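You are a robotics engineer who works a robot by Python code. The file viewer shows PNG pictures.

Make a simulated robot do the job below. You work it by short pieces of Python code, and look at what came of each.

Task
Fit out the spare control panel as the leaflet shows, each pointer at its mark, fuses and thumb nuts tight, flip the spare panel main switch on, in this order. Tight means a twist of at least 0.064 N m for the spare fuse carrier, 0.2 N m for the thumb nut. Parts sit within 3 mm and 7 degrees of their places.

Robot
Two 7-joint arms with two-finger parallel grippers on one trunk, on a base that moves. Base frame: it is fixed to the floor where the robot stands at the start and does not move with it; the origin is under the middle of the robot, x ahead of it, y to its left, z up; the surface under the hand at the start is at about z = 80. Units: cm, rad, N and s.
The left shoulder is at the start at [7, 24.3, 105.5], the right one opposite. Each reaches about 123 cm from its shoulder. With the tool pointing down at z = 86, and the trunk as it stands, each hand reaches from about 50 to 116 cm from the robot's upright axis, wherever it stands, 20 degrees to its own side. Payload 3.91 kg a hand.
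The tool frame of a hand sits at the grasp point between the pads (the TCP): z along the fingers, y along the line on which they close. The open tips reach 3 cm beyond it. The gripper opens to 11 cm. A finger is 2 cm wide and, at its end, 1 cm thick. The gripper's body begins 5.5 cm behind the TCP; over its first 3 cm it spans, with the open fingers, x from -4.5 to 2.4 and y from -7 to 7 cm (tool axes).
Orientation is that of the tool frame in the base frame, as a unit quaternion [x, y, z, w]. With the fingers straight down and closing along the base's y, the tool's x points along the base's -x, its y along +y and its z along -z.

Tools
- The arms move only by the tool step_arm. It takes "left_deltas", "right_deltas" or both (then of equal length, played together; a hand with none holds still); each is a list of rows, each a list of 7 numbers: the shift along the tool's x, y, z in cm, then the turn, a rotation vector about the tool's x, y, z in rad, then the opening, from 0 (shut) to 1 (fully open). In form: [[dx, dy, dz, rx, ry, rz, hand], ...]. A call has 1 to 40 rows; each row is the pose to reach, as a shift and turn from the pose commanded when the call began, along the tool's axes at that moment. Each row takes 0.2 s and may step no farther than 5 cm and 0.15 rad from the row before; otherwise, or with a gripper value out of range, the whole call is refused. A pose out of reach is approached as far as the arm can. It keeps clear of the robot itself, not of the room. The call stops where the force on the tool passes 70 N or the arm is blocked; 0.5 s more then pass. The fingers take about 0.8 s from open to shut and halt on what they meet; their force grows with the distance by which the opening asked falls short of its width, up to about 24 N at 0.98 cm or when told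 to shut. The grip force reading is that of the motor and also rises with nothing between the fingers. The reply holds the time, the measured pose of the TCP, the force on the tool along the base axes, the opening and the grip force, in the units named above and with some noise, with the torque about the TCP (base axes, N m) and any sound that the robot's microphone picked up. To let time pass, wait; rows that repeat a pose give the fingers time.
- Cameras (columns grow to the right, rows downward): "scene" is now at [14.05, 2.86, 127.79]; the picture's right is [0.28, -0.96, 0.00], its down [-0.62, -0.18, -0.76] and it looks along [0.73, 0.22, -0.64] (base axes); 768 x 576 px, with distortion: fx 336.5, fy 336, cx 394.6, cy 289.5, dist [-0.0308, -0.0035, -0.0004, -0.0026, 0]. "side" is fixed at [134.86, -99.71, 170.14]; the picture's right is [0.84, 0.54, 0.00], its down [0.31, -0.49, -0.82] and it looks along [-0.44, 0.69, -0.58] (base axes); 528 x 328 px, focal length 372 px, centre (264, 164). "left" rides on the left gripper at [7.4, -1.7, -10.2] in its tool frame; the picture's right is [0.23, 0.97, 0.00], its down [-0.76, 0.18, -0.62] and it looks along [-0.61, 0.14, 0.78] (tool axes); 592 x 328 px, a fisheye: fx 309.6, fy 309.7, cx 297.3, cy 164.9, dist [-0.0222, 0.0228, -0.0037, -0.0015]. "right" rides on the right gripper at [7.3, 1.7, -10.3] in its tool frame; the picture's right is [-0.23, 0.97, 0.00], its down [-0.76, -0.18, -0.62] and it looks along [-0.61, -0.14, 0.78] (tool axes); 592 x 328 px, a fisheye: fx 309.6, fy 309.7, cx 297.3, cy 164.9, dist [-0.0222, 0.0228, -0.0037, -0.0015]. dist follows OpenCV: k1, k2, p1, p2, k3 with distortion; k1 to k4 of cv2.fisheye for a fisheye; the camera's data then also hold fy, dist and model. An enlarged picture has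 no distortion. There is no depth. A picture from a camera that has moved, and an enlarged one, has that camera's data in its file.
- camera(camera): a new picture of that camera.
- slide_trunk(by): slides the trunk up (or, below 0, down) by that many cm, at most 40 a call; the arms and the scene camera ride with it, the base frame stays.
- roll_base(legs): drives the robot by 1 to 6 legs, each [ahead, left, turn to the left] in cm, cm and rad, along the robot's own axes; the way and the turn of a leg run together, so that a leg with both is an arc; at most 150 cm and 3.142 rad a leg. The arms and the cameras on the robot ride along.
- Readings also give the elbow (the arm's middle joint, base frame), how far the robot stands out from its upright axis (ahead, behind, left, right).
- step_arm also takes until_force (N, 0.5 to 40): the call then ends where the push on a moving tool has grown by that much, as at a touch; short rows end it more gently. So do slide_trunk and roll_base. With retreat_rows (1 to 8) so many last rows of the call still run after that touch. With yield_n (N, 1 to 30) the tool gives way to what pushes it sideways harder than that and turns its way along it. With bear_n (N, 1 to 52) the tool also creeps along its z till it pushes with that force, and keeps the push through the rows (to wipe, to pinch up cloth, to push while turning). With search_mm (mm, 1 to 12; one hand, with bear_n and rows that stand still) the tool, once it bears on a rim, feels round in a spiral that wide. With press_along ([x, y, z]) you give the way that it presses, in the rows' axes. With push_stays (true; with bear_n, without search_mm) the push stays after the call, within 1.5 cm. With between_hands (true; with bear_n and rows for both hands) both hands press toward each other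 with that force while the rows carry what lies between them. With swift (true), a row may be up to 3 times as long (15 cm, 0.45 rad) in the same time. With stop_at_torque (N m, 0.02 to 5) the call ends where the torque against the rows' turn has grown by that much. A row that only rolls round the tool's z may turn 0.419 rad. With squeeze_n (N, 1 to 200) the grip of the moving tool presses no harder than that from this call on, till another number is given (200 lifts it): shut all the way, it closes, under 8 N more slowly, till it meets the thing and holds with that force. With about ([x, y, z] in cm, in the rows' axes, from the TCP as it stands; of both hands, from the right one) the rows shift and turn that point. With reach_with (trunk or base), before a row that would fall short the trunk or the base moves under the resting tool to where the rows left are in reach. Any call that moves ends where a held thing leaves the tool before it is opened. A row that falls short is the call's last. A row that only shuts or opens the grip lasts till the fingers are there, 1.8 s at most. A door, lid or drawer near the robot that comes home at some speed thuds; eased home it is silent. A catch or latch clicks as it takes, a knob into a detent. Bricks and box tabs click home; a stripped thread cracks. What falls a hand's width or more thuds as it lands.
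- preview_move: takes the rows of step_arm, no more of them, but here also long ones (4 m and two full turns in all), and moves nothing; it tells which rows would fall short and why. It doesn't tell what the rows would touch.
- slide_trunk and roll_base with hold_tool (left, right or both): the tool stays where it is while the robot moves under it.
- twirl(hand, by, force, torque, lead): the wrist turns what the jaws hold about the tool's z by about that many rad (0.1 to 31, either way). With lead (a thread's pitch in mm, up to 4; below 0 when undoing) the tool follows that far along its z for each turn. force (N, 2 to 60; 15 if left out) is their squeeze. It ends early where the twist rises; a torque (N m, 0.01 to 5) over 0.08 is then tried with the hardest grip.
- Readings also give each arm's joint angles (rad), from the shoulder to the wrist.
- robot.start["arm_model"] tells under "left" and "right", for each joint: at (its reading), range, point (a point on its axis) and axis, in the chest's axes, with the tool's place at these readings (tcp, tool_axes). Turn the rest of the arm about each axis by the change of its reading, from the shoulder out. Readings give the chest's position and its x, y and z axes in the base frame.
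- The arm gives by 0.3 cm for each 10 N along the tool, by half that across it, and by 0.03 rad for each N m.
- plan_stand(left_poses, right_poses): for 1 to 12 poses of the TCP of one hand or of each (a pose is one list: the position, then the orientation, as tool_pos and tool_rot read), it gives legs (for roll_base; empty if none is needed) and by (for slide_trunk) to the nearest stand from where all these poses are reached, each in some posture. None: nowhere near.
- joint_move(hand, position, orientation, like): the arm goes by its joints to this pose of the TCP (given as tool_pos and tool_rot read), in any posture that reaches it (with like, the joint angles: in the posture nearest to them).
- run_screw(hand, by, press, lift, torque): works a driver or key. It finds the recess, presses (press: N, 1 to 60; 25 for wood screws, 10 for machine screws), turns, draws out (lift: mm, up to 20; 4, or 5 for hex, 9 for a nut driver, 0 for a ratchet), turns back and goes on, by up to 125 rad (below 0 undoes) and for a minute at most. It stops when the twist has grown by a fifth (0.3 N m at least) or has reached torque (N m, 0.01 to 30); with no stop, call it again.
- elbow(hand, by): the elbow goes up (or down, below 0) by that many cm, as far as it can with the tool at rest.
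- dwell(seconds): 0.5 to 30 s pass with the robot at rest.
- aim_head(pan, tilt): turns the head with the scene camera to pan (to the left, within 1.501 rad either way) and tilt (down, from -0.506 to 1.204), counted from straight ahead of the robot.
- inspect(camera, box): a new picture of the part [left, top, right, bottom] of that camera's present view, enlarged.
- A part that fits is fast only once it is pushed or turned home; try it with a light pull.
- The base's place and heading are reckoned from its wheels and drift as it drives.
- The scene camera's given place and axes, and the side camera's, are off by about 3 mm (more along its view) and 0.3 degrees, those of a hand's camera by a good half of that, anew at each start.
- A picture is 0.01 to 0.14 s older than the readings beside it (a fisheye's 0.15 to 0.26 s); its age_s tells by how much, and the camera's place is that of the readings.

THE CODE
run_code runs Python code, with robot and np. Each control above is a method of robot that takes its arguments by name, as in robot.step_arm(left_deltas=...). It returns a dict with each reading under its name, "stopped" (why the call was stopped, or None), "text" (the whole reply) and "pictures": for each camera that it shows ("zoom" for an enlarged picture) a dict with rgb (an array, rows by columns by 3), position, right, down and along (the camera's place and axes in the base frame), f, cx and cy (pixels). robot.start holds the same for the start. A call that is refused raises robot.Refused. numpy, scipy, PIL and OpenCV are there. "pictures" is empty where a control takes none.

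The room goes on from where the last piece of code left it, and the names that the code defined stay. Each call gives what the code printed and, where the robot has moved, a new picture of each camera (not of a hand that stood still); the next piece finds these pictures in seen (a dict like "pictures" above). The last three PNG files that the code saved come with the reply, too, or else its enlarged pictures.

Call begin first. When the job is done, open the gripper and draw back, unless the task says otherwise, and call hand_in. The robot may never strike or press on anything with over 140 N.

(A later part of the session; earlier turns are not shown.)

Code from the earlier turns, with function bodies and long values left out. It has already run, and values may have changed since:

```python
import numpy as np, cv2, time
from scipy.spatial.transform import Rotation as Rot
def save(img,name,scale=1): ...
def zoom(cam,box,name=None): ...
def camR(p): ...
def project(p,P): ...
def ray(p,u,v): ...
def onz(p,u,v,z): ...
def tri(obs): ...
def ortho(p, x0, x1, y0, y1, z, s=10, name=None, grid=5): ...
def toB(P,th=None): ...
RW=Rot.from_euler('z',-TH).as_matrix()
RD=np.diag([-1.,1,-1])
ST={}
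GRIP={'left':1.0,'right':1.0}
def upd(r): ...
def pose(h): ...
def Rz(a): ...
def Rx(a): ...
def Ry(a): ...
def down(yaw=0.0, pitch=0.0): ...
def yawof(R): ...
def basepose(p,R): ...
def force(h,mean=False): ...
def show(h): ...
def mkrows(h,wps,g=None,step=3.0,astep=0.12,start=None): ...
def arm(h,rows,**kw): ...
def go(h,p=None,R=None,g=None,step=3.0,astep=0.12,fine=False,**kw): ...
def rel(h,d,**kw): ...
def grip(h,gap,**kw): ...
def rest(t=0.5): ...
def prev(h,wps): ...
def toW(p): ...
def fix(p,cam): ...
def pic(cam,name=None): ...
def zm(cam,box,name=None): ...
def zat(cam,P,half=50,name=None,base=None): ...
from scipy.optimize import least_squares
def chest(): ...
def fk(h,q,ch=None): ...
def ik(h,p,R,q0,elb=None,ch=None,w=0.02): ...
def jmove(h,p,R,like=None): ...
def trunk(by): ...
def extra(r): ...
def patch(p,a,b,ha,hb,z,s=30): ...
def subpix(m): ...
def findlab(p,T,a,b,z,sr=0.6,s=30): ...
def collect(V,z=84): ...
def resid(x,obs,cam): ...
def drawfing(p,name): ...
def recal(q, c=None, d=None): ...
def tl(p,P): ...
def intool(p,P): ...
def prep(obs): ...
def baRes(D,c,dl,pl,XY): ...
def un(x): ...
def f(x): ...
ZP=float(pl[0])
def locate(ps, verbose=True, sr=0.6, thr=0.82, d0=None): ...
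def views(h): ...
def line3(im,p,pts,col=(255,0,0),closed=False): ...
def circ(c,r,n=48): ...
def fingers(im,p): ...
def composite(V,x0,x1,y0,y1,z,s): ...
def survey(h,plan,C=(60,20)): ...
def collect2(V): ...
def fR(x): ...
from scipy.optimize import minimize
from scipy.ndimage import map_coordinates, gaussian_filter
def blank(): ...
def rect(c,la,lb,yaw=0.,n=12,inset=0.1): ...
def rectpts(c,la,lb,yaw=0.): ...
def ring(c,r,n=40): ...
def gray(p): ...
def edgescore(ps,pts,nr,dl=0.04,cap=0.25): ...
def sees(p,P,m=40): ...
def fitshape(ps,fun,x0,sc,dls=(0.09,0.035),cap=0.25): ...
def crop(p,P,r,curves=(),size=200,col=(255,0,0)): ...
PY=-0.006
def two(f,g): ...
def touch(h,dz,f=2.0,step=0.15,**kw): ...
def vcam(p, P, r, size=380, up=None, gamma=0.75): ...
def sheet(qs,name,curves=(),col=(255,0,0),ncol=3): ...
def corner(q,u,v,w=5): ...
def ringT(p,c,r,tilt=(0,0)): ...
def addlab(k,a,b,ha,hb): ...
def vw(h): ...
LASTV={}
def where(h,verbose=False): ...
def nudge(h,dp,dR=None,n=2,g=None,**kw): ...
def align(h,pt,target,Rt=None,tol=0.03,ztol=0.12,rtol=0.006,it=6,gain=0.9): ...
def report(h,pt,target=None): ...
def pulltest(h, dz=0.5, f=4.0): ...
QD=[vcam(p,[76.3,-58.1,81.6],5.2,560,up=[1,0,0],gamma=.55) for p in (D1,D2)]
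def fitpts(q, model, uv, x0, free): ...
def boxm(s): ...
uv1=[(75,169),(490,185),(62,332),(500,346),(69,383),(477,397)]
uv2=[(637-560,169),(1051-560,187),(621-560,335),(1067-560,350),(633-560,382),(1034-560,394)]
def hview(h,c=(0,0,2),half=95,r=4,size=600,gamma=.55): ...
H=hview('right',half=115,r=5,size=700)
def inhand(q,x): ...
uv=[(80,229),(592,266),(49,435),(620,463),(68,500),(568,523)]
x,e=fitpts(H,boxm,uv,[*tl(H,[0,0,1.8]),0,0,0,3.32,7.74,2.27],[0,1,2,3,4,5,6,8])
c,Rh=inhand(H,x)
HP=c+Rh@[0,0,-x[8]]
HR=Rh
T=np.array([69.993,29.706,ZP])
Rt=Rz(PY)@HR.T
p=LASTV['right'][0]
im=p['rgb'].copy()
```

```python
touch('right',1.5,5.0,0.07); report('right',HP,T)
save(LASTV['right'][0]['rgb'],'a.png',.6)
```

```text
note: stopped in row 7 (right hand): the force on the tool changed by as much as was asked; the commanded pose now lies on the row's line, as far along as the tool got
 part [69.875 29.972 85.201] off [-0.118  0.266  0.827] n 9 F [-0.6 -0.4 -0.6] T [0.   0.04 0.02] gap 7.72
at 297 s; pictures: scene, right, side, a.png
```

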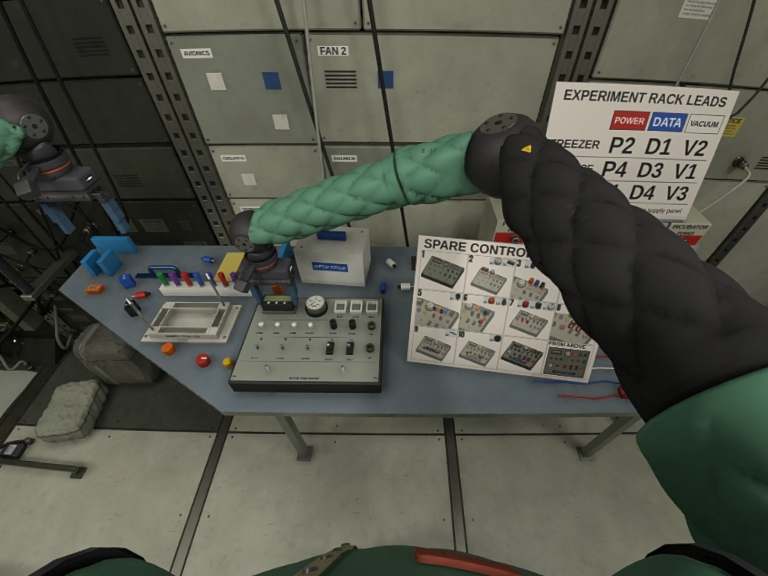

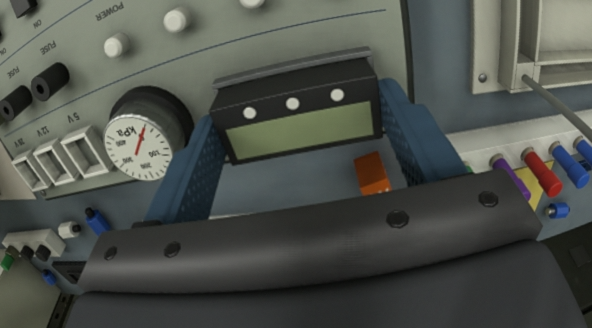

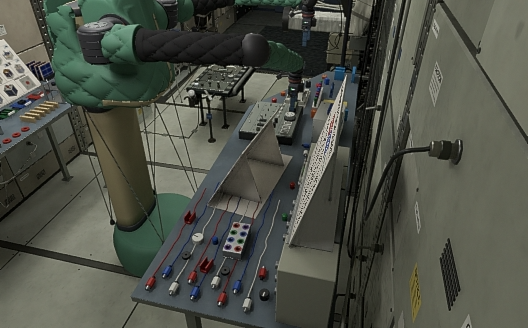

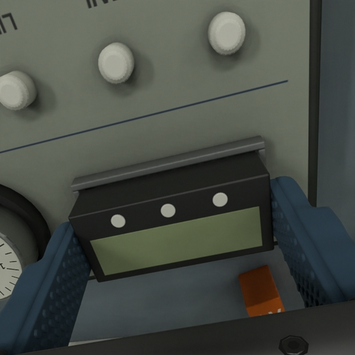

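```python
lib10 = r'''
def seat(h,pt,T,zrim,f=5.0,it=5,gain=0.9,Rt=None):
    T=np.array(T,float)
    for i in range(it):
        P=report(h,pt,T)
        if P[2]<zrim-0.2: return P
        e=T-P; e[2]=0; Fz=force(h,True)[2]
        rv=None
        if Rt is not None:
            rv=Rot.from_matrix(Rt@LASTV[h][0]['tool'][1].T).as_rotvec()
            if np.abs(rv).max()<0.008: rv=None
            else: e=e-np.cross(rv,pose(h)[1]@np.array(pt))
        if np.hypot(*e[:2])>0.04 or rv is not None:
            nudge(h,e*gain+[0,0,0.03*max(0,Fz-1)],rv); P=report(h,pt,T)
            if np.hypot(*(T-P)[:2])>0.12 and P[2]>zrim-0.15 and i<it-1: continue
        r=touch(h,P[2]-T[2]+0.4,f,0.06)
    return report(h,pt,T)
'''
open('lib10.py','w').write(lib10); exec(lib10)
seat('right',HP,T,85.2,Rt=Rt,it=4)
save(LASTV['right'][0]['rgb'],'a.png',.6)
```

```text
part [69.875 29.972 85.201] off [-0.118  0.266  0.826] n 9 F [-0.8 -0.8 -0.3] T [0.02 0.03 0.01] gap 7.72
 part [69.79  29.828 85.223] off [-0.203  0.122  0.849] n 8 F [-1.8  3.5 -0.3] T [ 0.12  0.06 -0.03] gap 7.72
 part [69.793 29.821 85.215] off [-0.2    0.115  0.84 ] n 8 F [-1.4  3.5  0. ] T [ 0.15  0.07 -0.01] gap 7.72
 part [70.432 29.343 85.166] off [ 0.439 -0.363  0.792] n 8 F [ 0.3  0.  -0.7] T [ 0.01 -0.03  0.  ] gap 7.72
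 part [70.42  29.353 85.163] off [ 0.427 -0.353  0.789] n 8 F [ 0.   0.1 -0.1] T [-0.01 -0.01  0.04] gap 7.72
 part [70.04  29.747 85.331] off [0.047 0.041 0.956] n 8 F [ 2.3  1.  -0.3] T [ 0.05 -0.11 -0.03] gap 7.72
  note: stopped in row 11 (right hand): the force on the tool changed by as much as was asked; the commanded pose now lies on the row's line, as far along as the tool got
 part [70.113 29.792 84.941] off [0.12  0.086 0.566] n 8 F [2.  0.1 0.1] T [ 0.02 -0.11 -0.04] gap 7.72
at 306 s; pictures: scene, side, a.png
```

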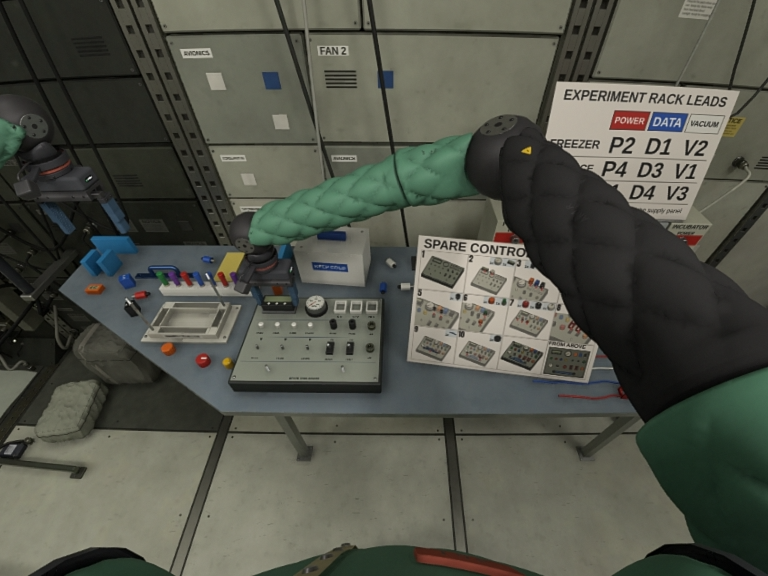

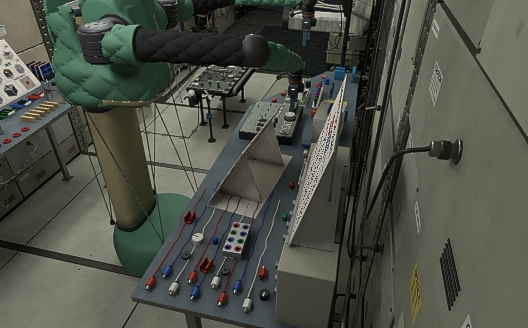

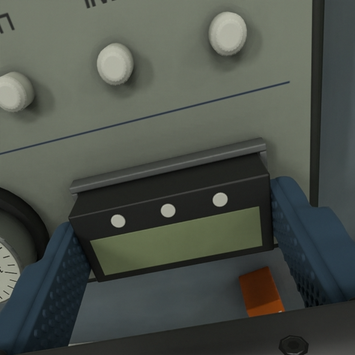

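```python
touch('right',1.2,12.0,0.06); report('right',HP,T)
save(LASTV['right'][0]['rgb'],'a.png',.6)
```

```text
note: stopped in row 16 (right hand): the force on the tool changed by as much as was asked; the commanded pose now lies on the row's line, as far along as the tool got
 part [69.903 29.801 84.687] off [-0.09   0.095  0.312] n 8 F [ 2.4  1.7 -0.8] T [-0.03 -0.14  0.01] gap 7.72
at 310 s; pictures: scene, side, a.png
```

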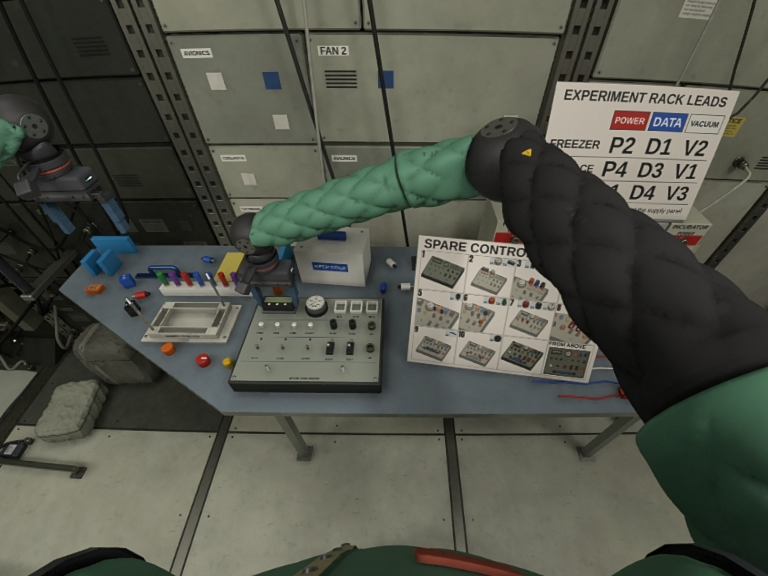

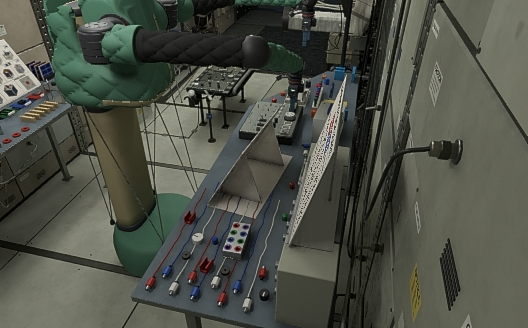

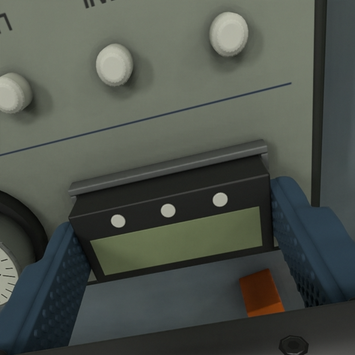

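```python
def bear(h,n,rows=8,**kw):
    r=arm(h,[[0,0,0,0,0,0,GRIP[h]]]*rows,bear_n=n,**kw); print('  bear:',extra(r)); return r
bear('right',15); show('right'); report('right',HP,T)
save(LASTV['right'][0]['rgb'],'a.png',.6)
```

```text
bear: heard: snap
right p [70.05 29.73 88.69] yaw -0.5 zax [ 0.006 -0.001 -1.   ] F [ 1.8  1.1 14.3] T [-0.    0.02  0.02] gap 7.72 gf 17.7 elb [ 61. -16. 128.] q [ 1.57 -0.09 -1.98  1.39  1.63 -1.16  1.48] stop None
 part [69.972 29.7   84.28 ] off [-0.021 -0.006 -0.095] n 8 F [ 1.   1.1 14.2] T [0.   0.06 0.05] gap 7.72
at 313 s; pictures: scene, right, side, a.png
```

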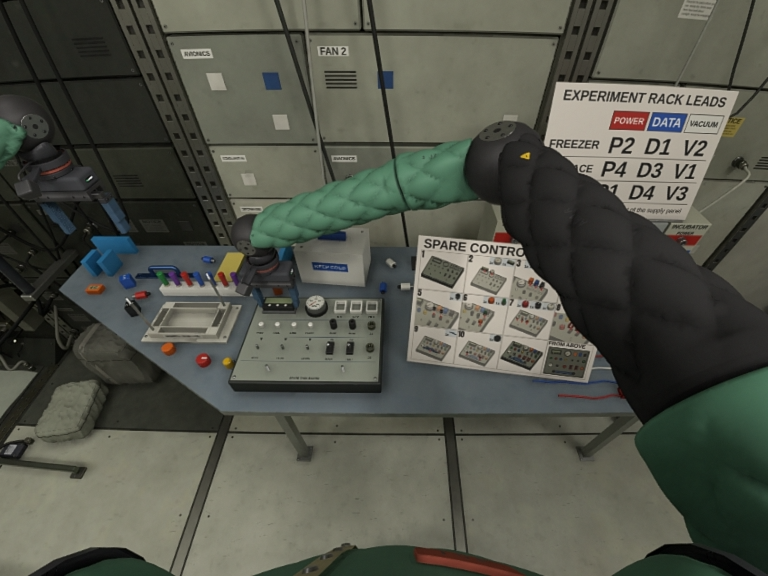

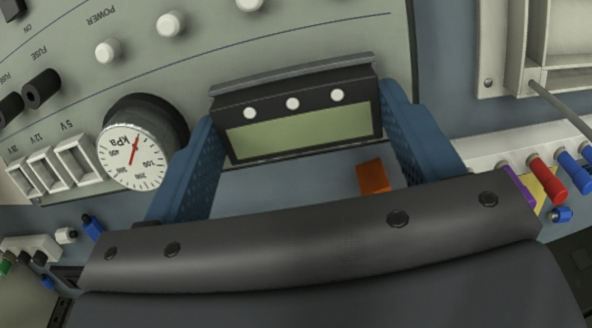

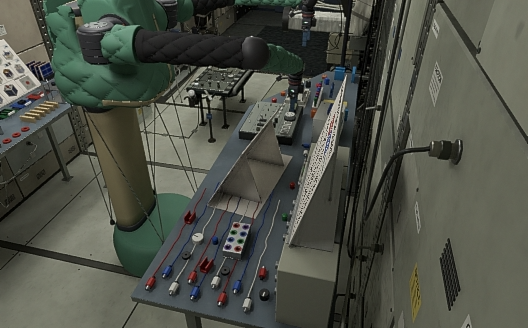

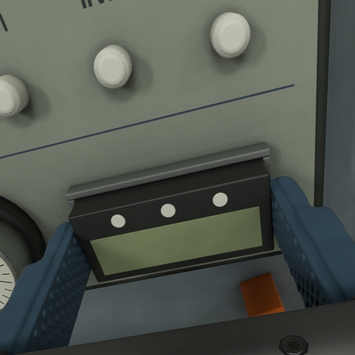

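```python
lib11 = r'''
def bear(h,n,rows=8,**kw):
    r=arm(h,[[0,0,0,0,0,0,GRIP[h]]]*rows,bear_n=n,**kw); print('  bear:',extra(r)); return r
def unload(h):
    for i in range(3):
        rest(.5); Fv=force(h,True)
        if abs(Fv[2])<2.0 and np.hypot(*Fv[:2])<4: break
        nudge(h,[Fv[0]*.012,Fv[1]*.012,Fv[2]*0.025])
    return Fv
def pulltest(h,dz=0.45,f=3.0):
    Fv=unload(h); z0=pose(h)[0][2]
    r=arm(h,[[*map(float,pose(h)[1].T@np.array([0,0,dz*(i+1)/9])),0,0,0,GRIP[h]] for i in range(9)],until_force=f)
    rest(.5); print(' pull: F0',Fv.round(1),'stopped' if r['stopped'] else 'NOT STOPPED','dz %.2f'%(pose(h)[0][2]-z0),'F',force(h,True).round(1)); return bool(r['stopped'])
def letgo(h,extra_gap=0.9,up=4.0):
    grip(h,ST[h+'_finger_gap']+extra_gap); rel(h,[0,0,up],step=0.8)
def hview(h,c=(0,0,2),half=95,r=4,size=600,gamma=.55):
    b=pic(h); P=tl(b,c); z=zat(h,P,half,base=b); return vcam(z,P,r,size,up=-b['tool'][1][:,0],gamma=gamma)
def fitpts(q,model,uv,x0,free):
    x0=np.array(x0,float); free=list(free)
    def full(y): x=x0.copy(); x[free]=y; return x
    def res(y):
        x=full(y); return (project(q,x[:3]+np.array(model(x[6:]))@Rot.from_rotvec(x[3:6]).as_matrix().T)-np.array(uv,float)).ravel()
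    s=least_squares(res,x0[free]); return full(s.x),float(np.sqrt((s.fun**2).mean()))
def inhand(q,x):
    t,R=q['tool']; return intool(q,x[:3]), R.T@Rot.from_rotvec(x[3:6]).as_matrix()
def two(f,g):
    a,b=f; c,d=g; return np.r_[a,c],np.r_[b,d]
'''
open('lib11.py','w').write(lib11); exec(lib11)
pulltest('right'); letgo('right')
go('right',[66,26,106],down(0)); go('right',[60,-5,122],down(0)); go('right',[60,-35,125],down(0),g=1.0)
go('left',[74,40,104],down(0)); go('left',[76,36,97],down(0,.1)); rest(.6); O1=zat('left',[80,33,82],70); LO=pic('left')
sheet([vcam(O1,[80,33,82],6,500,up=[1,0,0])],'a.png')
ortho(LO,70,95,20,50,80,24,'b.png',2)
```

```text
pull: F0 [2.6 0.1 1.9] stopped dz 0.01 F [ 2.3  1.9 -0.5]
at 330 s; pictures: scene, right, left, side, a.png, b.png
```

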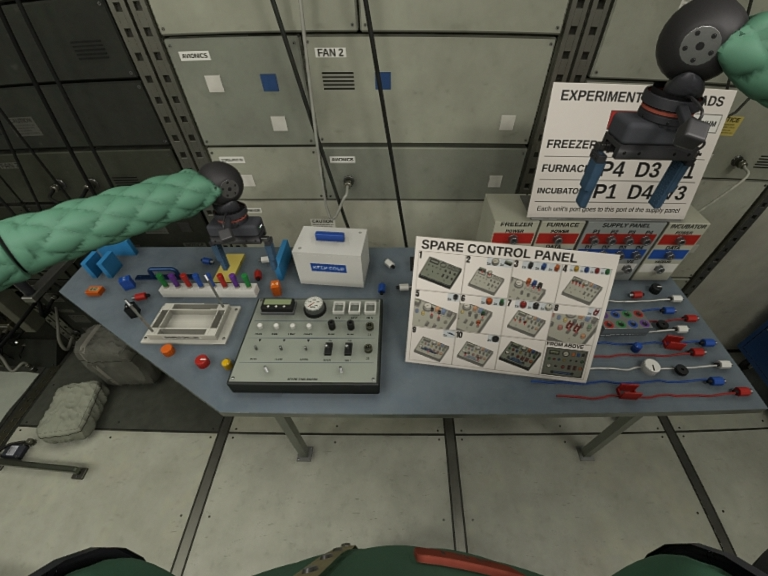

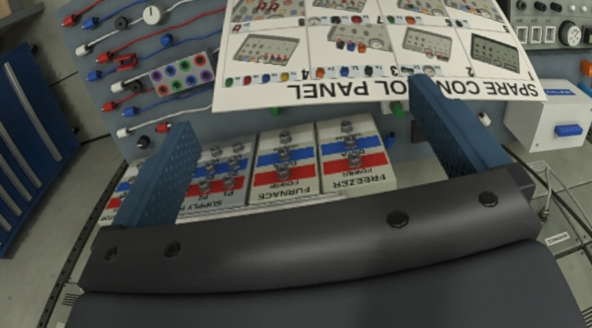

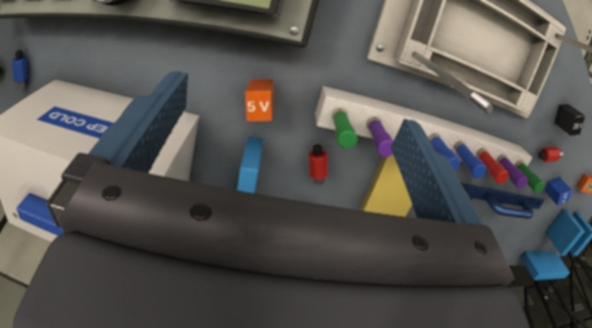

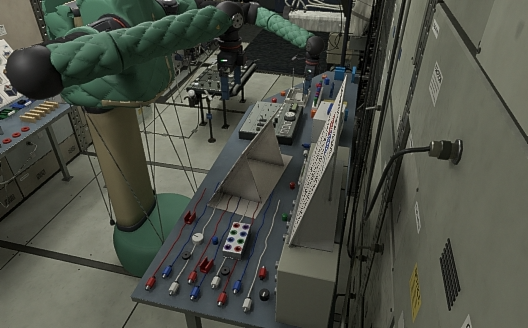

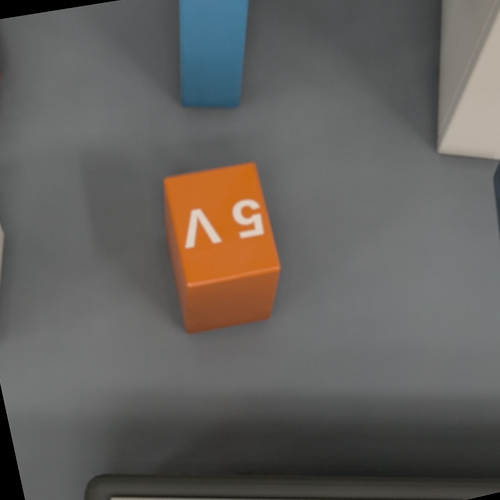

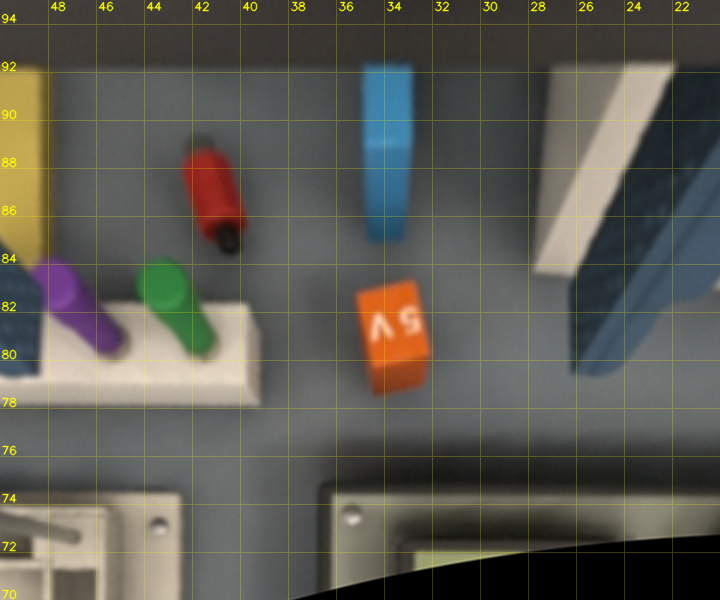

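```python
upd(robot.aim_head(pan=-0.15,tilt=0.15))
def planeview(p,t,R,ax,name=None,s=22):
    Z=np.arange(-27,5,1/s); U=np.arange(-12,12,1/s); UU,ZZ=np.meshgrid(U,Z); P=np.zeros(UU.shape+(3,)); P[...,ax]=UU; P[...,2]=ZZ
    uv=project(p,t+P@R.T).astype(np.float32); im=cv2.remap(np.ascontiguousarray(p['rgb']),uv[...,0],uv[...,1],cv2.INTER_CUBIC); im=(255*(im/255.)**.6).astype(np.uint8); ov=im.copy()
    for z in range(-26,5,2): cv2.line(ov,(0,int((z+27)*s)),(im.shape[1],int((z+27)*s)),(255,255,0),1)
    for u in range(-10,12,2): cv2.line(ov,(int((u+12)*s),0),(int((u+12)*s),im.shape[0]),(255,255,0),1)
    im=cv2.addWeighted(im,.8,ov,.2,0)
    for z in range(-26,5,2): cv2.putText(im,str(z),(1,int((z+27)*s)-2),0,.38,(255,255,0),1,cv2.LINE_AA)
    for u in range(-10,12,2): cv2.putText(im,str(u),(int((u+12)*s)+2,10),0,.38,(255,255,0),1,cv2.LINE_AA)
    return im
ims=[]
go('right',[66,-8,138],down(np.radians(81)),g=3/11); rest(.5); t,R=pose('right'); z=zat('scene',t+[0,0,11],130); ims.append(planeview(z,t,R,0))
go('right',[66,-8,138],down(np.radians(-9))); rest(.5); t,R=pose('right'); z=zat('scene',t+[0,0,11],130); ims.append(planeview(z,t,R,1))
save(np.hstack(ims),'a.png'); show('right')
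go('right',[60,-35,125],down(0),g=1.0); upd(robot.aim_head(pan=0.0,tilt=0.8));
```

```text
right p [ 65.92  -8.04 137.9 ] yaw -8.8 zax [ 0.002  0.001 -1.   ] F [0.2 1.  0. ] T [ 0.03 -0.02  0.03] gap 3.01 gf 0.1 elb [ 44. -54. 156.] q [ 2.22  0.65 -1.81  1.92  2.09 -1.56  1.36] stop None
at 344 s; pictures: scene, side, a.png
```

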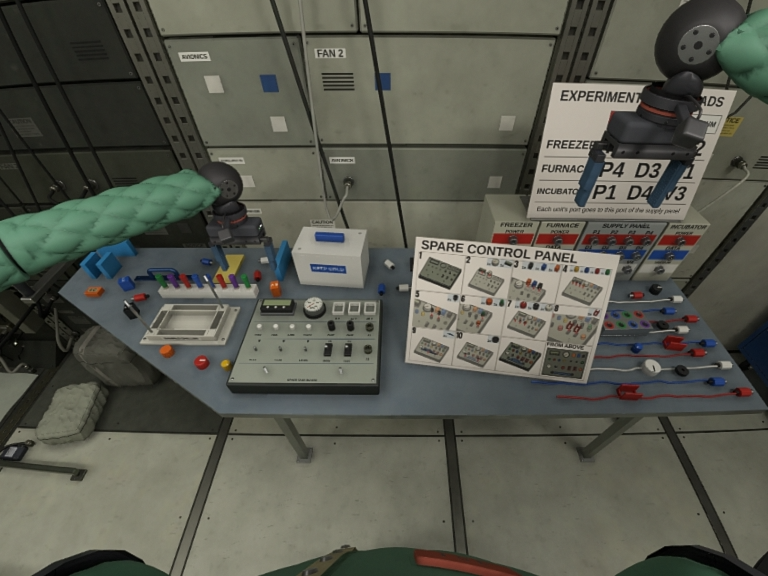

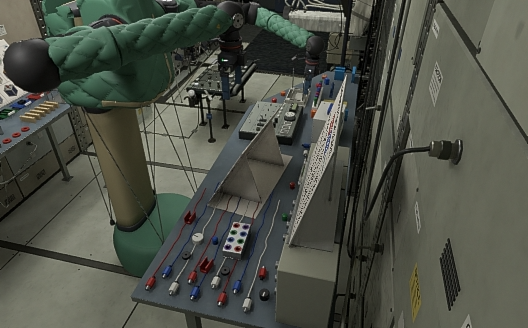

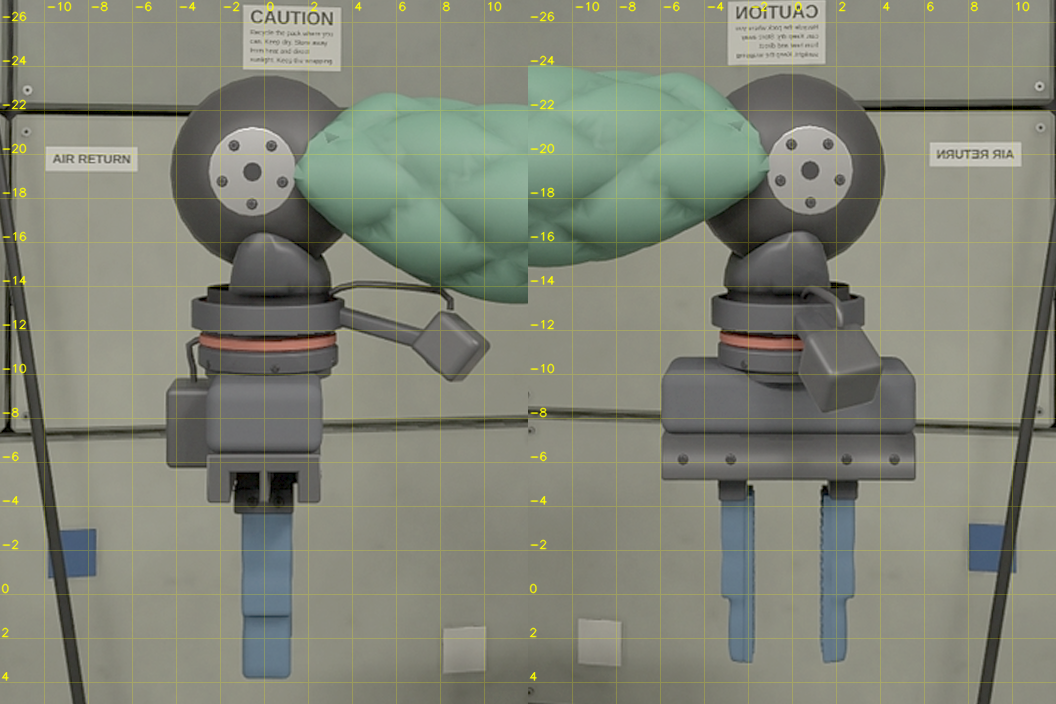

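```python
lib12 = r'''
def col(p):
    if 'c' not in p: p['c']=gaussian_filter(np.log(p['rgb'].astype(np.float32)+12),(0.8,0.8,0))
    return p['c']
def edgescore(ps,pts,nr,dl=0.04,cap=0.25):
    s=0; n=len(pts)
    for p in ps:
        u=project(p,np.r_[pts+dl*nr,pts-dl*nr]).astype(np.float32); C=col(p)
        v=np.stack([map_coordinates(C[...,k],[u[:,1],u[:,0]],order=1,mode='nearest') for k in range(3)],1)
        s+=np.tanh(np.sqrt(((v[:n]-v[n:])**2).mean(1))/cap).mean()
    return s/len(ps)
def boxedges(p,c,Rb,W,L,H,n=10,sides=True):
    # c = centre of the top face; W along the box's x, L along its y. Visible edges, normals square to the line of sight
    c=np.array(c,float); o=Rb.T@(p['position']-c); segs=[]; t=np.linspace(.08,.92,n)[:,None]
    C=lambda i,j,k: np.array([i*W/2,j*L/2,-k*H])
    segs=[(C(1,1,0),C(1,-1,0)),(C(-1,1,0),C(-1,-1,0)),(C(1,1,0),C(-1,1,0)),(C(1,-1,0),C(-1,-1,0))]
    if sides:
        for i in(-1,1):
            if i*o[0]>W/2+1: segs+=[(C(i,1,1),C(i,-1,1)),(C(i,1,.45),C(i,1,1)),(C(i,-1,.45),C(i,-1,1))]
            if i*o[1]>L/2+2: segs+=[(C(1,i,1),C(-1,i,1))]
    pts=[];nr=[]
    for a,b in segs:
        P=a+(b-a)*t; N=np.cross(b-a,P-o); N/=np.linalg.norm(N,axis=1)[:,None]; pts.append(P); nr.append(N)
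    return c+np.vstack(pts)@Rb.T, np.vstack(nr)@Rb.T
def boxlines(c,Rb,W,L,H):
    top=np.array([[W,L,0],[W,-L,0],[-W,-L,0],[-W,L,0],[W,L,0]])/2
    return [np.array(c)+top@Rb.T,np.array(c)+(top-[0,0,H])@Rb.T]
def fitmulti(ps,fun,x0,sc,dls=(0.12,0.06,0.03),cap=0.2):
    x=np.array(x0,float); sc=np.array(sc,float)
    for dl in dls:
        s=minimize(lambda y:-np.mean([edgescore([p],*fun(p,x+y*sc),dl,cap) for p in ps]),np.zeros(len(x)),method='Nelder-Mead',options={'initial_simplex':np.r_[np.zeros((1,len(x))),np.eye(len(x))]*(dl/0.09),'xatol':.02,'fatol':1e-5,'maxfev':600}); x=x+s.x*sc
    return x,-s.fun
'''
open('lib12.py','w').write(lib12); exec(lib12)
yw=np.radians(-79)
go('left',[79.5,37,96],down(yw),g=5/11); go('left',[79.9,34.2,90],down(yw)); rest(.6); O2=zat('left',[80,33.6,82],55); show('left')
for p in (O1,O2):
    x,s=fitmulti([p],lambda p,x:boxedges(p,[x[0],x[1],80+x[5]],Rz(x[2]),x[3],x[4],x[5]),[79.95,33.8,np.radians(11),2.75,2.15,3.2],[.1,.1,.03,.05,.05,.1]); print(x,np.degrees(x[2]),s)
sheet([vcam(p,[80,33.7,82],3.2) for p in (O1,O2)],'a.png',boxlines([x[0],x[1],80+x[5]],Rz(x[2]),*x[3:]))
```

```text
left p [79.96 34.21 90.1 ] yaw -78.7 zax [ 0.003 -0.003 -1.   ] F [1.2 0.2 0.9] T [-0.01 -0.03  0.02] gap 5.03 gf 0.0 elb [ 41.  65. 118.] q [ 1.25  0.93 -1.5   1.67  1.36 -1.4  -0.62] stop None
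[80.07  33.754  0.218  2.743  2.153  3.459] 12.499395833661243 0.8602527379989624
[80.013 33.68   0.226  2.76   2.11   3.555] 12.95714605273499 0.9575024247169495
at 349 s; pictures: scene, left, side, a.png
```

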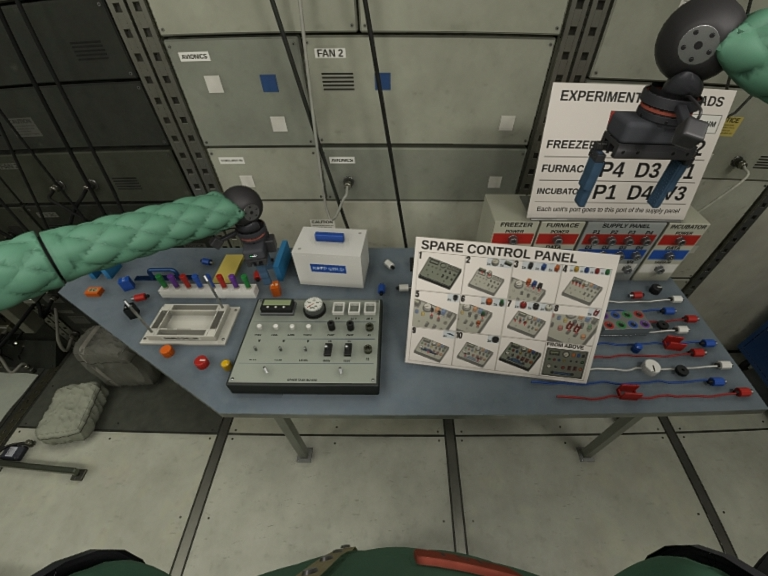

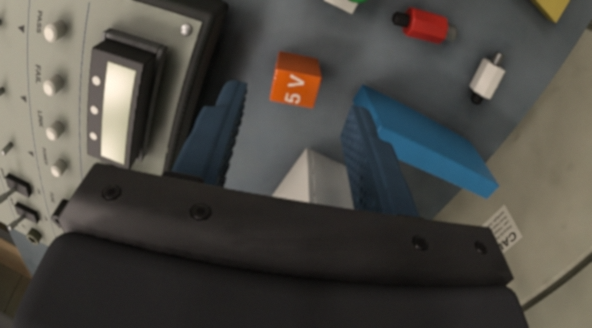

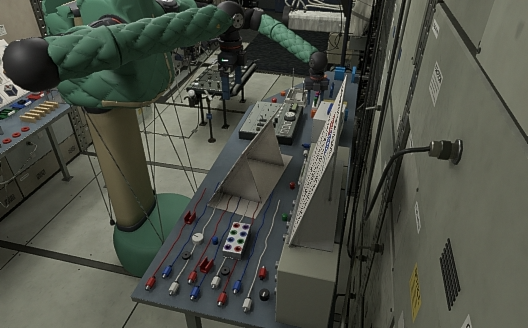

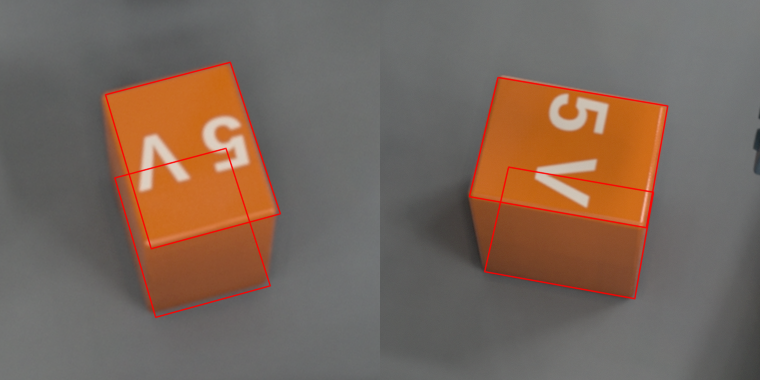

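```python
lib13 = r'''
def descend(h,p,R,g,above=2.0,f=4):
    p=np.array(p,float); r=go(h,p+[0,0,above],R,g=g/11,step=1.5,until_force=f)
    if not r['stopped']: r=go(h,p,R,step=0.6,until_force=f)
    if not r['stopped']:
        e=p-pose(h)[0]
        if np.linalg.norm(e)>0.15: nudge(h,e*.8)
    rest(.5); show(h); return not r['stopped']
def handbox(h,Rb_tool,dims,c0,name='a.png',half=70):
    b=pic(h); z=zat(h,tl(b,np.array(c0)+[0,0,1]),half,base=b); t,R=z['tool']
    fun=lambda p,x: boxedges(p,t+R@x[:3],R@Rot.from_rotvec([0,x[3],x[4]]).as_matrix()@Rb_tool,*dims)
    x,s=fitmulti([z],fun,[*c0,0,0],[.1,.1,.1,.02,.02]); Rh=Rot.from_rotvec([0,x[3],x[4]]).as_matrix()@Rb_tool
    print(' in hand top',x[:3].round(3),'tilt/turn',np.degrees(x[3:]).round(2),'score %.2f'%s)
    q=vcam(z,tl(z,np.array(c0)+[0,0,1]),3.3,460,up=-R[:,0]); sheet([q],name,boxlines(t+R@x[:3],R@Rh,*dims))
    return x[:3]+Rh@[0,0,-dims[2]],Rh
'''
open('lib13.py','w').write(lib13); exec(lib13)
RELAY=(2.75,2.15,3.5)
yb=np.radians(12.8+180); yw=np.radians(12.8-90)
if descend('left',[80.02,33.7,84.55],down(yw),4.2):
    grip('left',0,squeeze_n=20); show('left'); rel('left',[0,0,4],step=0.8); rest(.5)
    HP,HR=handbox('left',down(yw).T@Rz(yb),RELAY,[0,0,1.05]); print(HP)
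```

```text
left p [80.07 33.55 84.64] yaw -77.2 zax [-0.007  0.007 -1.   ] F [-0.2  0.8 -0.4] T [-0.02  0.02  0.  ] gap 4.24 gf 0.0 elb [ 41.  64. 116.] q [ 1.21  0.89 -1.54  1.62  1.32 -1.34 -0.59] stop None
left p [80.07 33.6  84.6 ] yaw -77.2 zax [-0.007  0.007 -1.   ] F [0.2 0.3 0.7] T [-0.01 -0.03 -0.01] gap 2.72 gf 17.6 elb [ 41.  64. 116.] q [ 1.21  0.89 -1.54  1.62  1.32 -1.34 -0.59] stop None
 in hand top [-0.114 -0.05   1.406] tilt/turn [ 0.95 -0.48] score 0.96
[-0.056 -0.051  4.905]
at 356 s; pictures: scene, left, side, a.png
```

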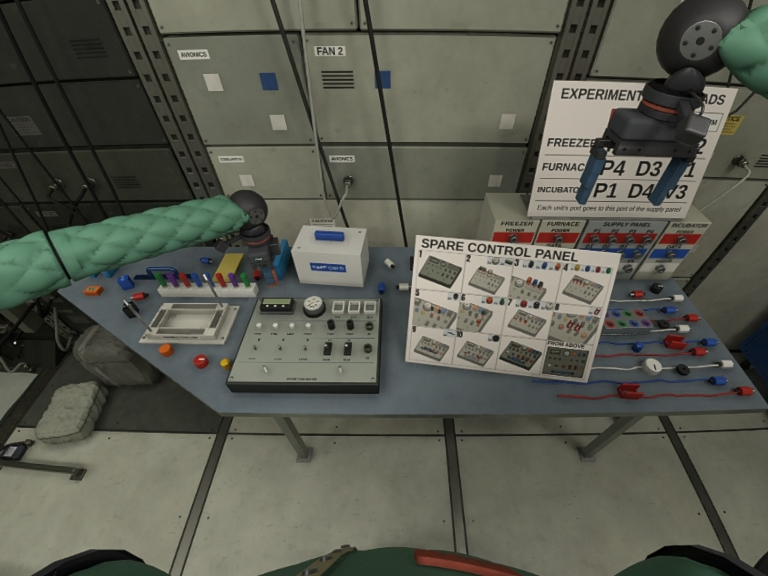

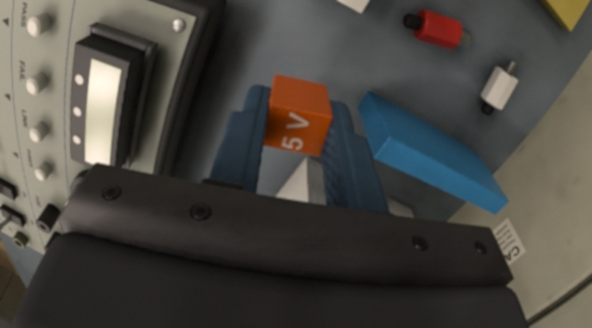

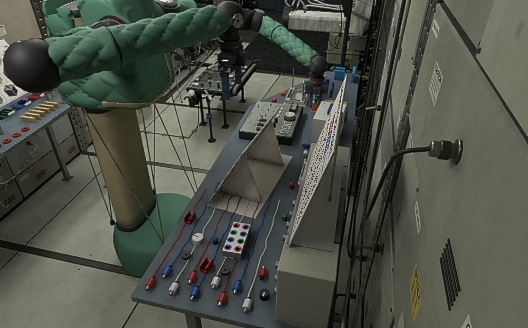

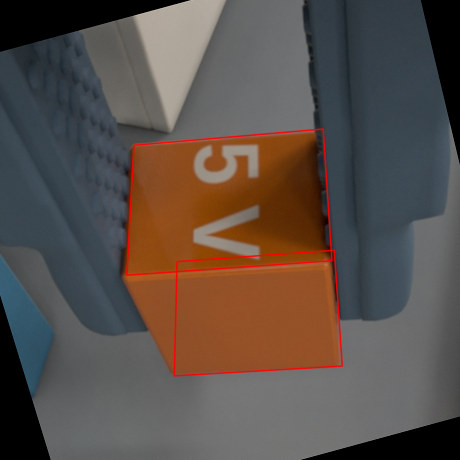

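```python
lib14 = r'''
ZT={'left':79.95,'right':80.2}
def handbox(h,Rb_tool,dims,zb,name='a.png',half=70):
    dims=np.array(dims,float); c0=np.array([0,0,zb-dims[2]])
    b=pic(h); z=zat(h,tl(b,c0+[0,0,1]),half,base=b); t,R=z['tool']
    def geo(x):
        Rh=Rot.from_rotvec([0,x[3],x[4]]).as_matrix()@Rb_tool; d=dims*[x[2],x[2],1]+[0,0,x[5]]; return np.array([x[0],x[1],zb])+Rh@[0,0,d[2]],Rh,d
    def fun(p,x):
        c,Rh,d=geo(x); return boxedges(p,t+R@c,R@Rh,*d)
    x,s=fitmulti([z],fun,[0,0,1,0,0,0],[.1,.1,.02,.02,.02,.05]); c,Rh,d=geo(x)
    print(' in hand bottom',x[:2].round(3),zb,'dims',d.round(2),'tilt/turn',np.degrees(x[3:5]).round(2),'score %.2f'%s)
    q=vcam(z,tl(z,c0+[0,0,1]),3.3,400,up=-R[:,0]); sheet([q],name,boxlines(t+R@c,R@Rh,*d))
    return np.array([x[0],x[1],zb]),Rh
'''
open('lib14.py','w').write(lib14); exec(lib14)
HP,HR=handbox('left',down(yw).T@Rz(yb),RELAY,4.65,'b.png')
HR=down(yw).T@Rz(yb)
T=np.array([69.87,14.36,ZP]); Rt=Rz(PY)@HR.T; print(np.degrees(yawof(Rt)))
go('left',[78,33,100],down(yw)); go('left',[70,20,100],down(0)); go('left',[T[0],T[1],96],Rt); go('left',[T[0],T[1],91.5],Rt,step=1.5); show('left')
align('left',HP,[T[0],T[1],85.8],Rt,tol=.08,ztol=.2,it=4)
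p=LASTV['left'][0]; im=p['rgb'].copy(); line3(im,p,rectpts([T[0],T[1],85.45],2.84,2.25,PY),(0,255,0)); line3(im,p,rectpts(tl(p,HP),2.72,2.13,PY)); save(im,'a.png')
```

```text
in hand bottom [ 0.073 -0.003] 4.65 dims [2.69 2.1  3.34] tilt/turn [ 1.97 -0.6 ] score 0.99
89.65622532292149
left p [69.91 14.4  91.68] yaw 89.6 zax [ 0.002 -0.003 -1.   ] F [-0.4  0.7 -0.3] T [ 0.01 -0.01  0.02] gap 2.72 gf 18.2 elb [ 45.  59. 112.] q [ 1.14  0.75 -1.39  1.93  1.24 -1.56  2.71] stop None
 align n 11 err [ 0.031  0.101 -1.331] rot [0.13 0.11 0.05]
 align n 10 err [ 0.076 -0.005  0.124] rot [ 0.26 -0.03  0.04]
at 367 s; pictures: scene, left, side, b.png, a.png
```

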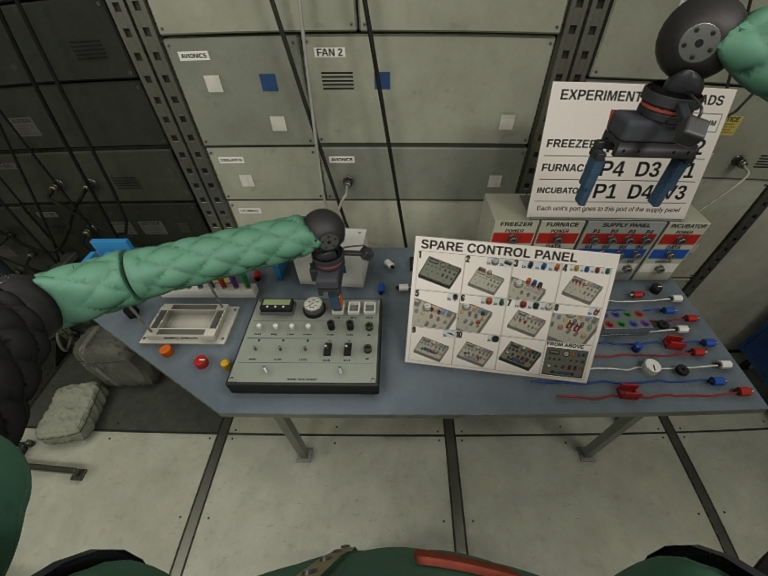

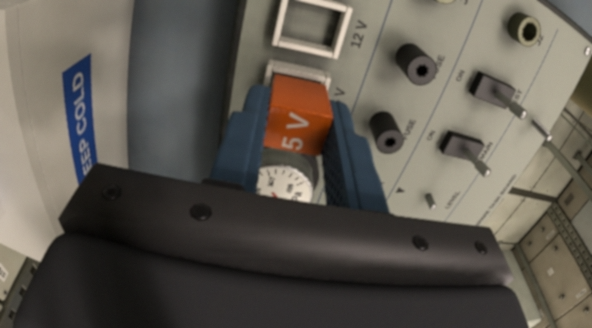

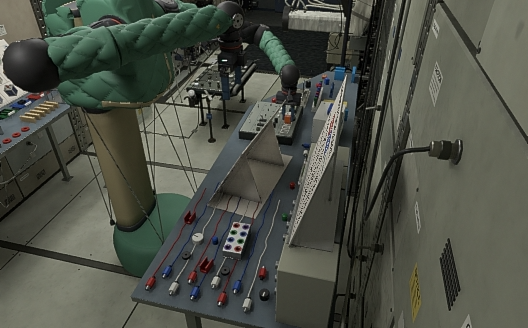

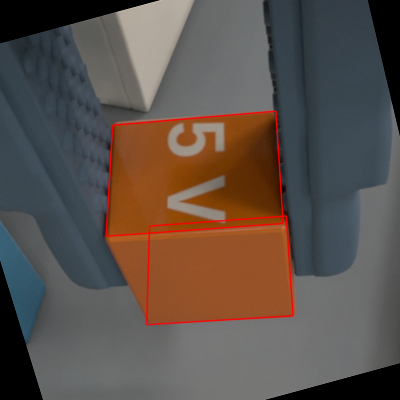

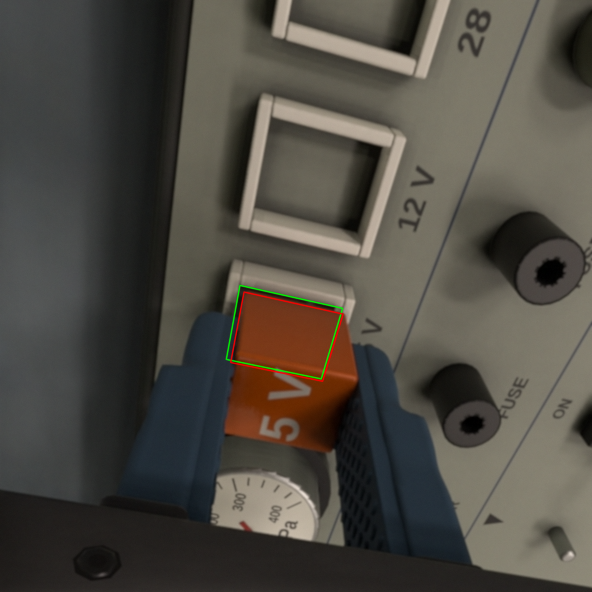

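```python
bear('left',15,rows=8,search_mm=3); show('left'); report('left',HP,T)
save(LASTV['left'][0]['rgb'],'a.png',.6)
```

```text
bear: the left tool went since the first touch: [-0.04, -0.01, -0.52] | stopped in row 8 (left hand): it sank and bears again, or is held from two sides; the commanded pose is now the measured one
left p [69.92 14.45 89.22] yaw 89.5 zax [ 0.015 -0.004 -1.   ] F [ 1.2 -1.6 -1.2] T [-0.1   0.01 -0.02] gap 2.72 gf 18.6 elb [ 45.  59. 111.] q [ 1.12  0.75 -1.4   1.92  1.19 -1.53  2.71] stop stopped in row 8 (left hand): it sank and bears again, or is held from two sides; the commanded pose is now the measured one
 part [69.973 14.396 84.665] off [0.103 0.036 0.291] n 9 F [ 1.2 -0.9 -1.8] T [-0.11 -0.01 -0.08] gap 2.72
at 375 s; pictures: scene, left, side, a.png
```

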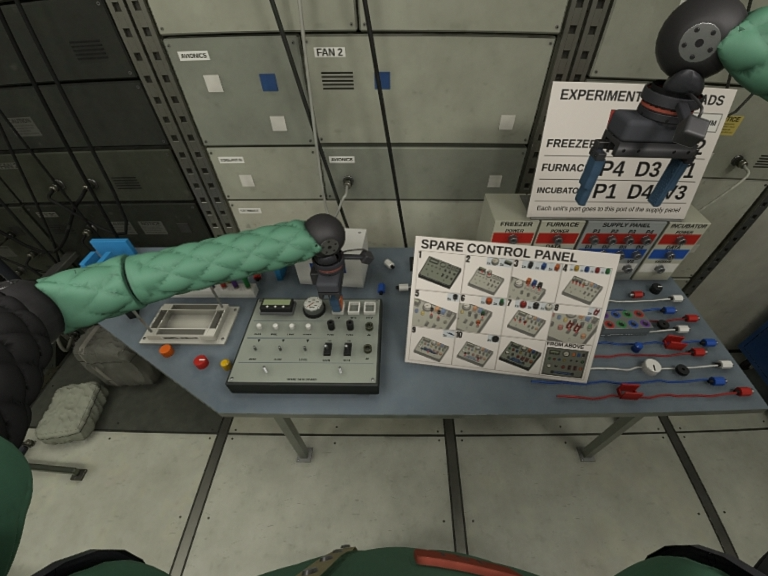

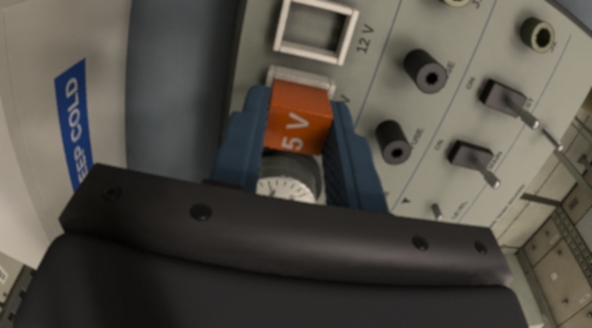

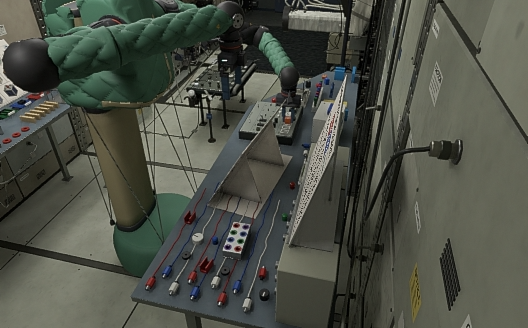

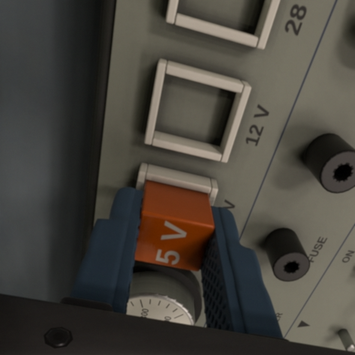

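```python
r=bear('left',20,rows=10); show('left'); report('left',HP,T)
save(LASTV['left'][0]['rgb'],'a.png',.6)
```

```text
bear: heard: snap
left p [69.92 14.36 88.93] yaw 89.4 zax [ 0.011 -0.002 -1.   ] F [-3.1  3.1 18.6] T [ 0.04  0.17 -0.01] gap 2.73 gf 18.7 elb [ 45.  58. 111.] q [ 1.11  0.75 -1.4   1.91  1.19 -1.53  2.7 ] stop None
 part [69.953 14.324 84.426] off [ 0.083 -0.036  0.052] n 8 F [-3.2  2.7 18.8] T [ 0.07  0.17 -0.03] gap 2.72
at 378 s; pictures: scene, left, side, a.png
```

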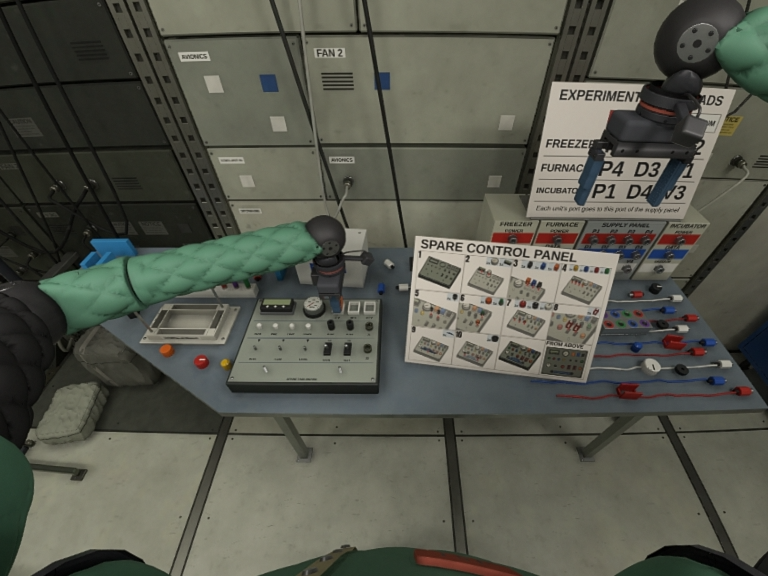

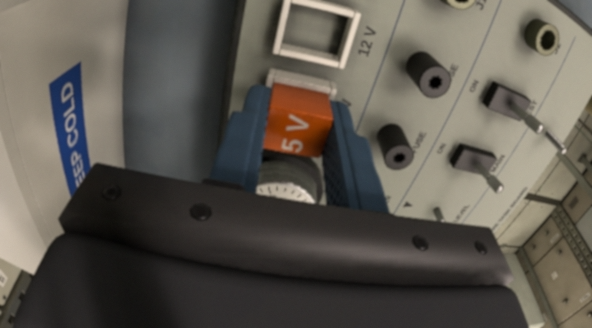

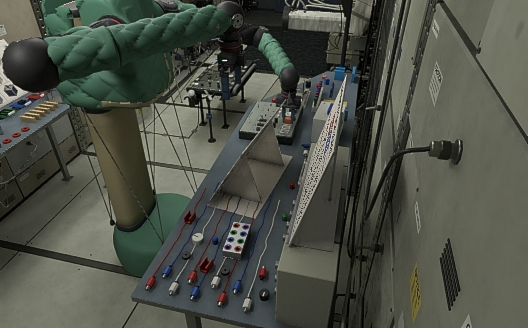

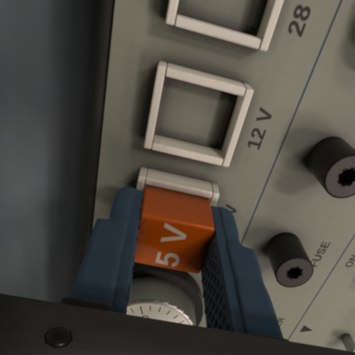

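```python
def elb(h,z):
    e=(RW@ST[h+'_elbow'])[2]
    if abs(z-e)>1.5:
        r=upd(robot.elbow(hand=h,by=float(z-e))); x=extra(r)
        if x: print('  note:',x)
pulltest('left'); letgo('left',0.9,5)
go('left',[70,20,102],down(0)); elb('left',126)
yw=np.radians(34)
go('left',[76,60,104],down(yw),g=5/11); go('left',[81,78,98],down(yw)); go('left',[81.8,78.4,89.5],down(yw)); rest(.6); O2=zat('left',[82.3,78.7,82],55); show('left')
def fitrelay(p,a,b,yb):
    x,s=fitmulti([p],lambda p,x:boxedges(p,[x[0],x[1],79.95+x[5]],Rz(x[2]),x[3],x[4],x[5]),[a,b,yb,2.7,2.1,3.45],[.2,.2,.05,.03,.03,.05],dls=(.25,.12,.06,.03)); print(x,np.degrees(x[2]),s)
    sheet([vcam(p,[x[0],x[1],82],3.2)],'a.png',boxlines([x[0],x[1],79.95+x[5]],Rz(x[2]),*x[3:])); return x
x=fitrelay(O2,82.1,78.2,np.radians(124))
```

```text
pull: F0 [-0.1 -2.3  4.1] stopped dz 0.01 F [ 0.6 -1.1 -1.7]
left p [82.01 78.39 89.37] yaw 33.8 zax [ 0.002  0.002 -1.   ] F [0.6 0.3 0.1] T [-0.01  0.    0.  ] gap 5.0 gf 0.2 elb [ 33.  71. 122.] q [ 1.34  1.12 -1.61  1.05  1.6  -1.3   0.52] stop None
[82.278 78.292  2.051  2.753  2.133  3.518] 117.5324686558919 0.9251456260681152
at 396 s; pictures: scene, left, side, a.png
```

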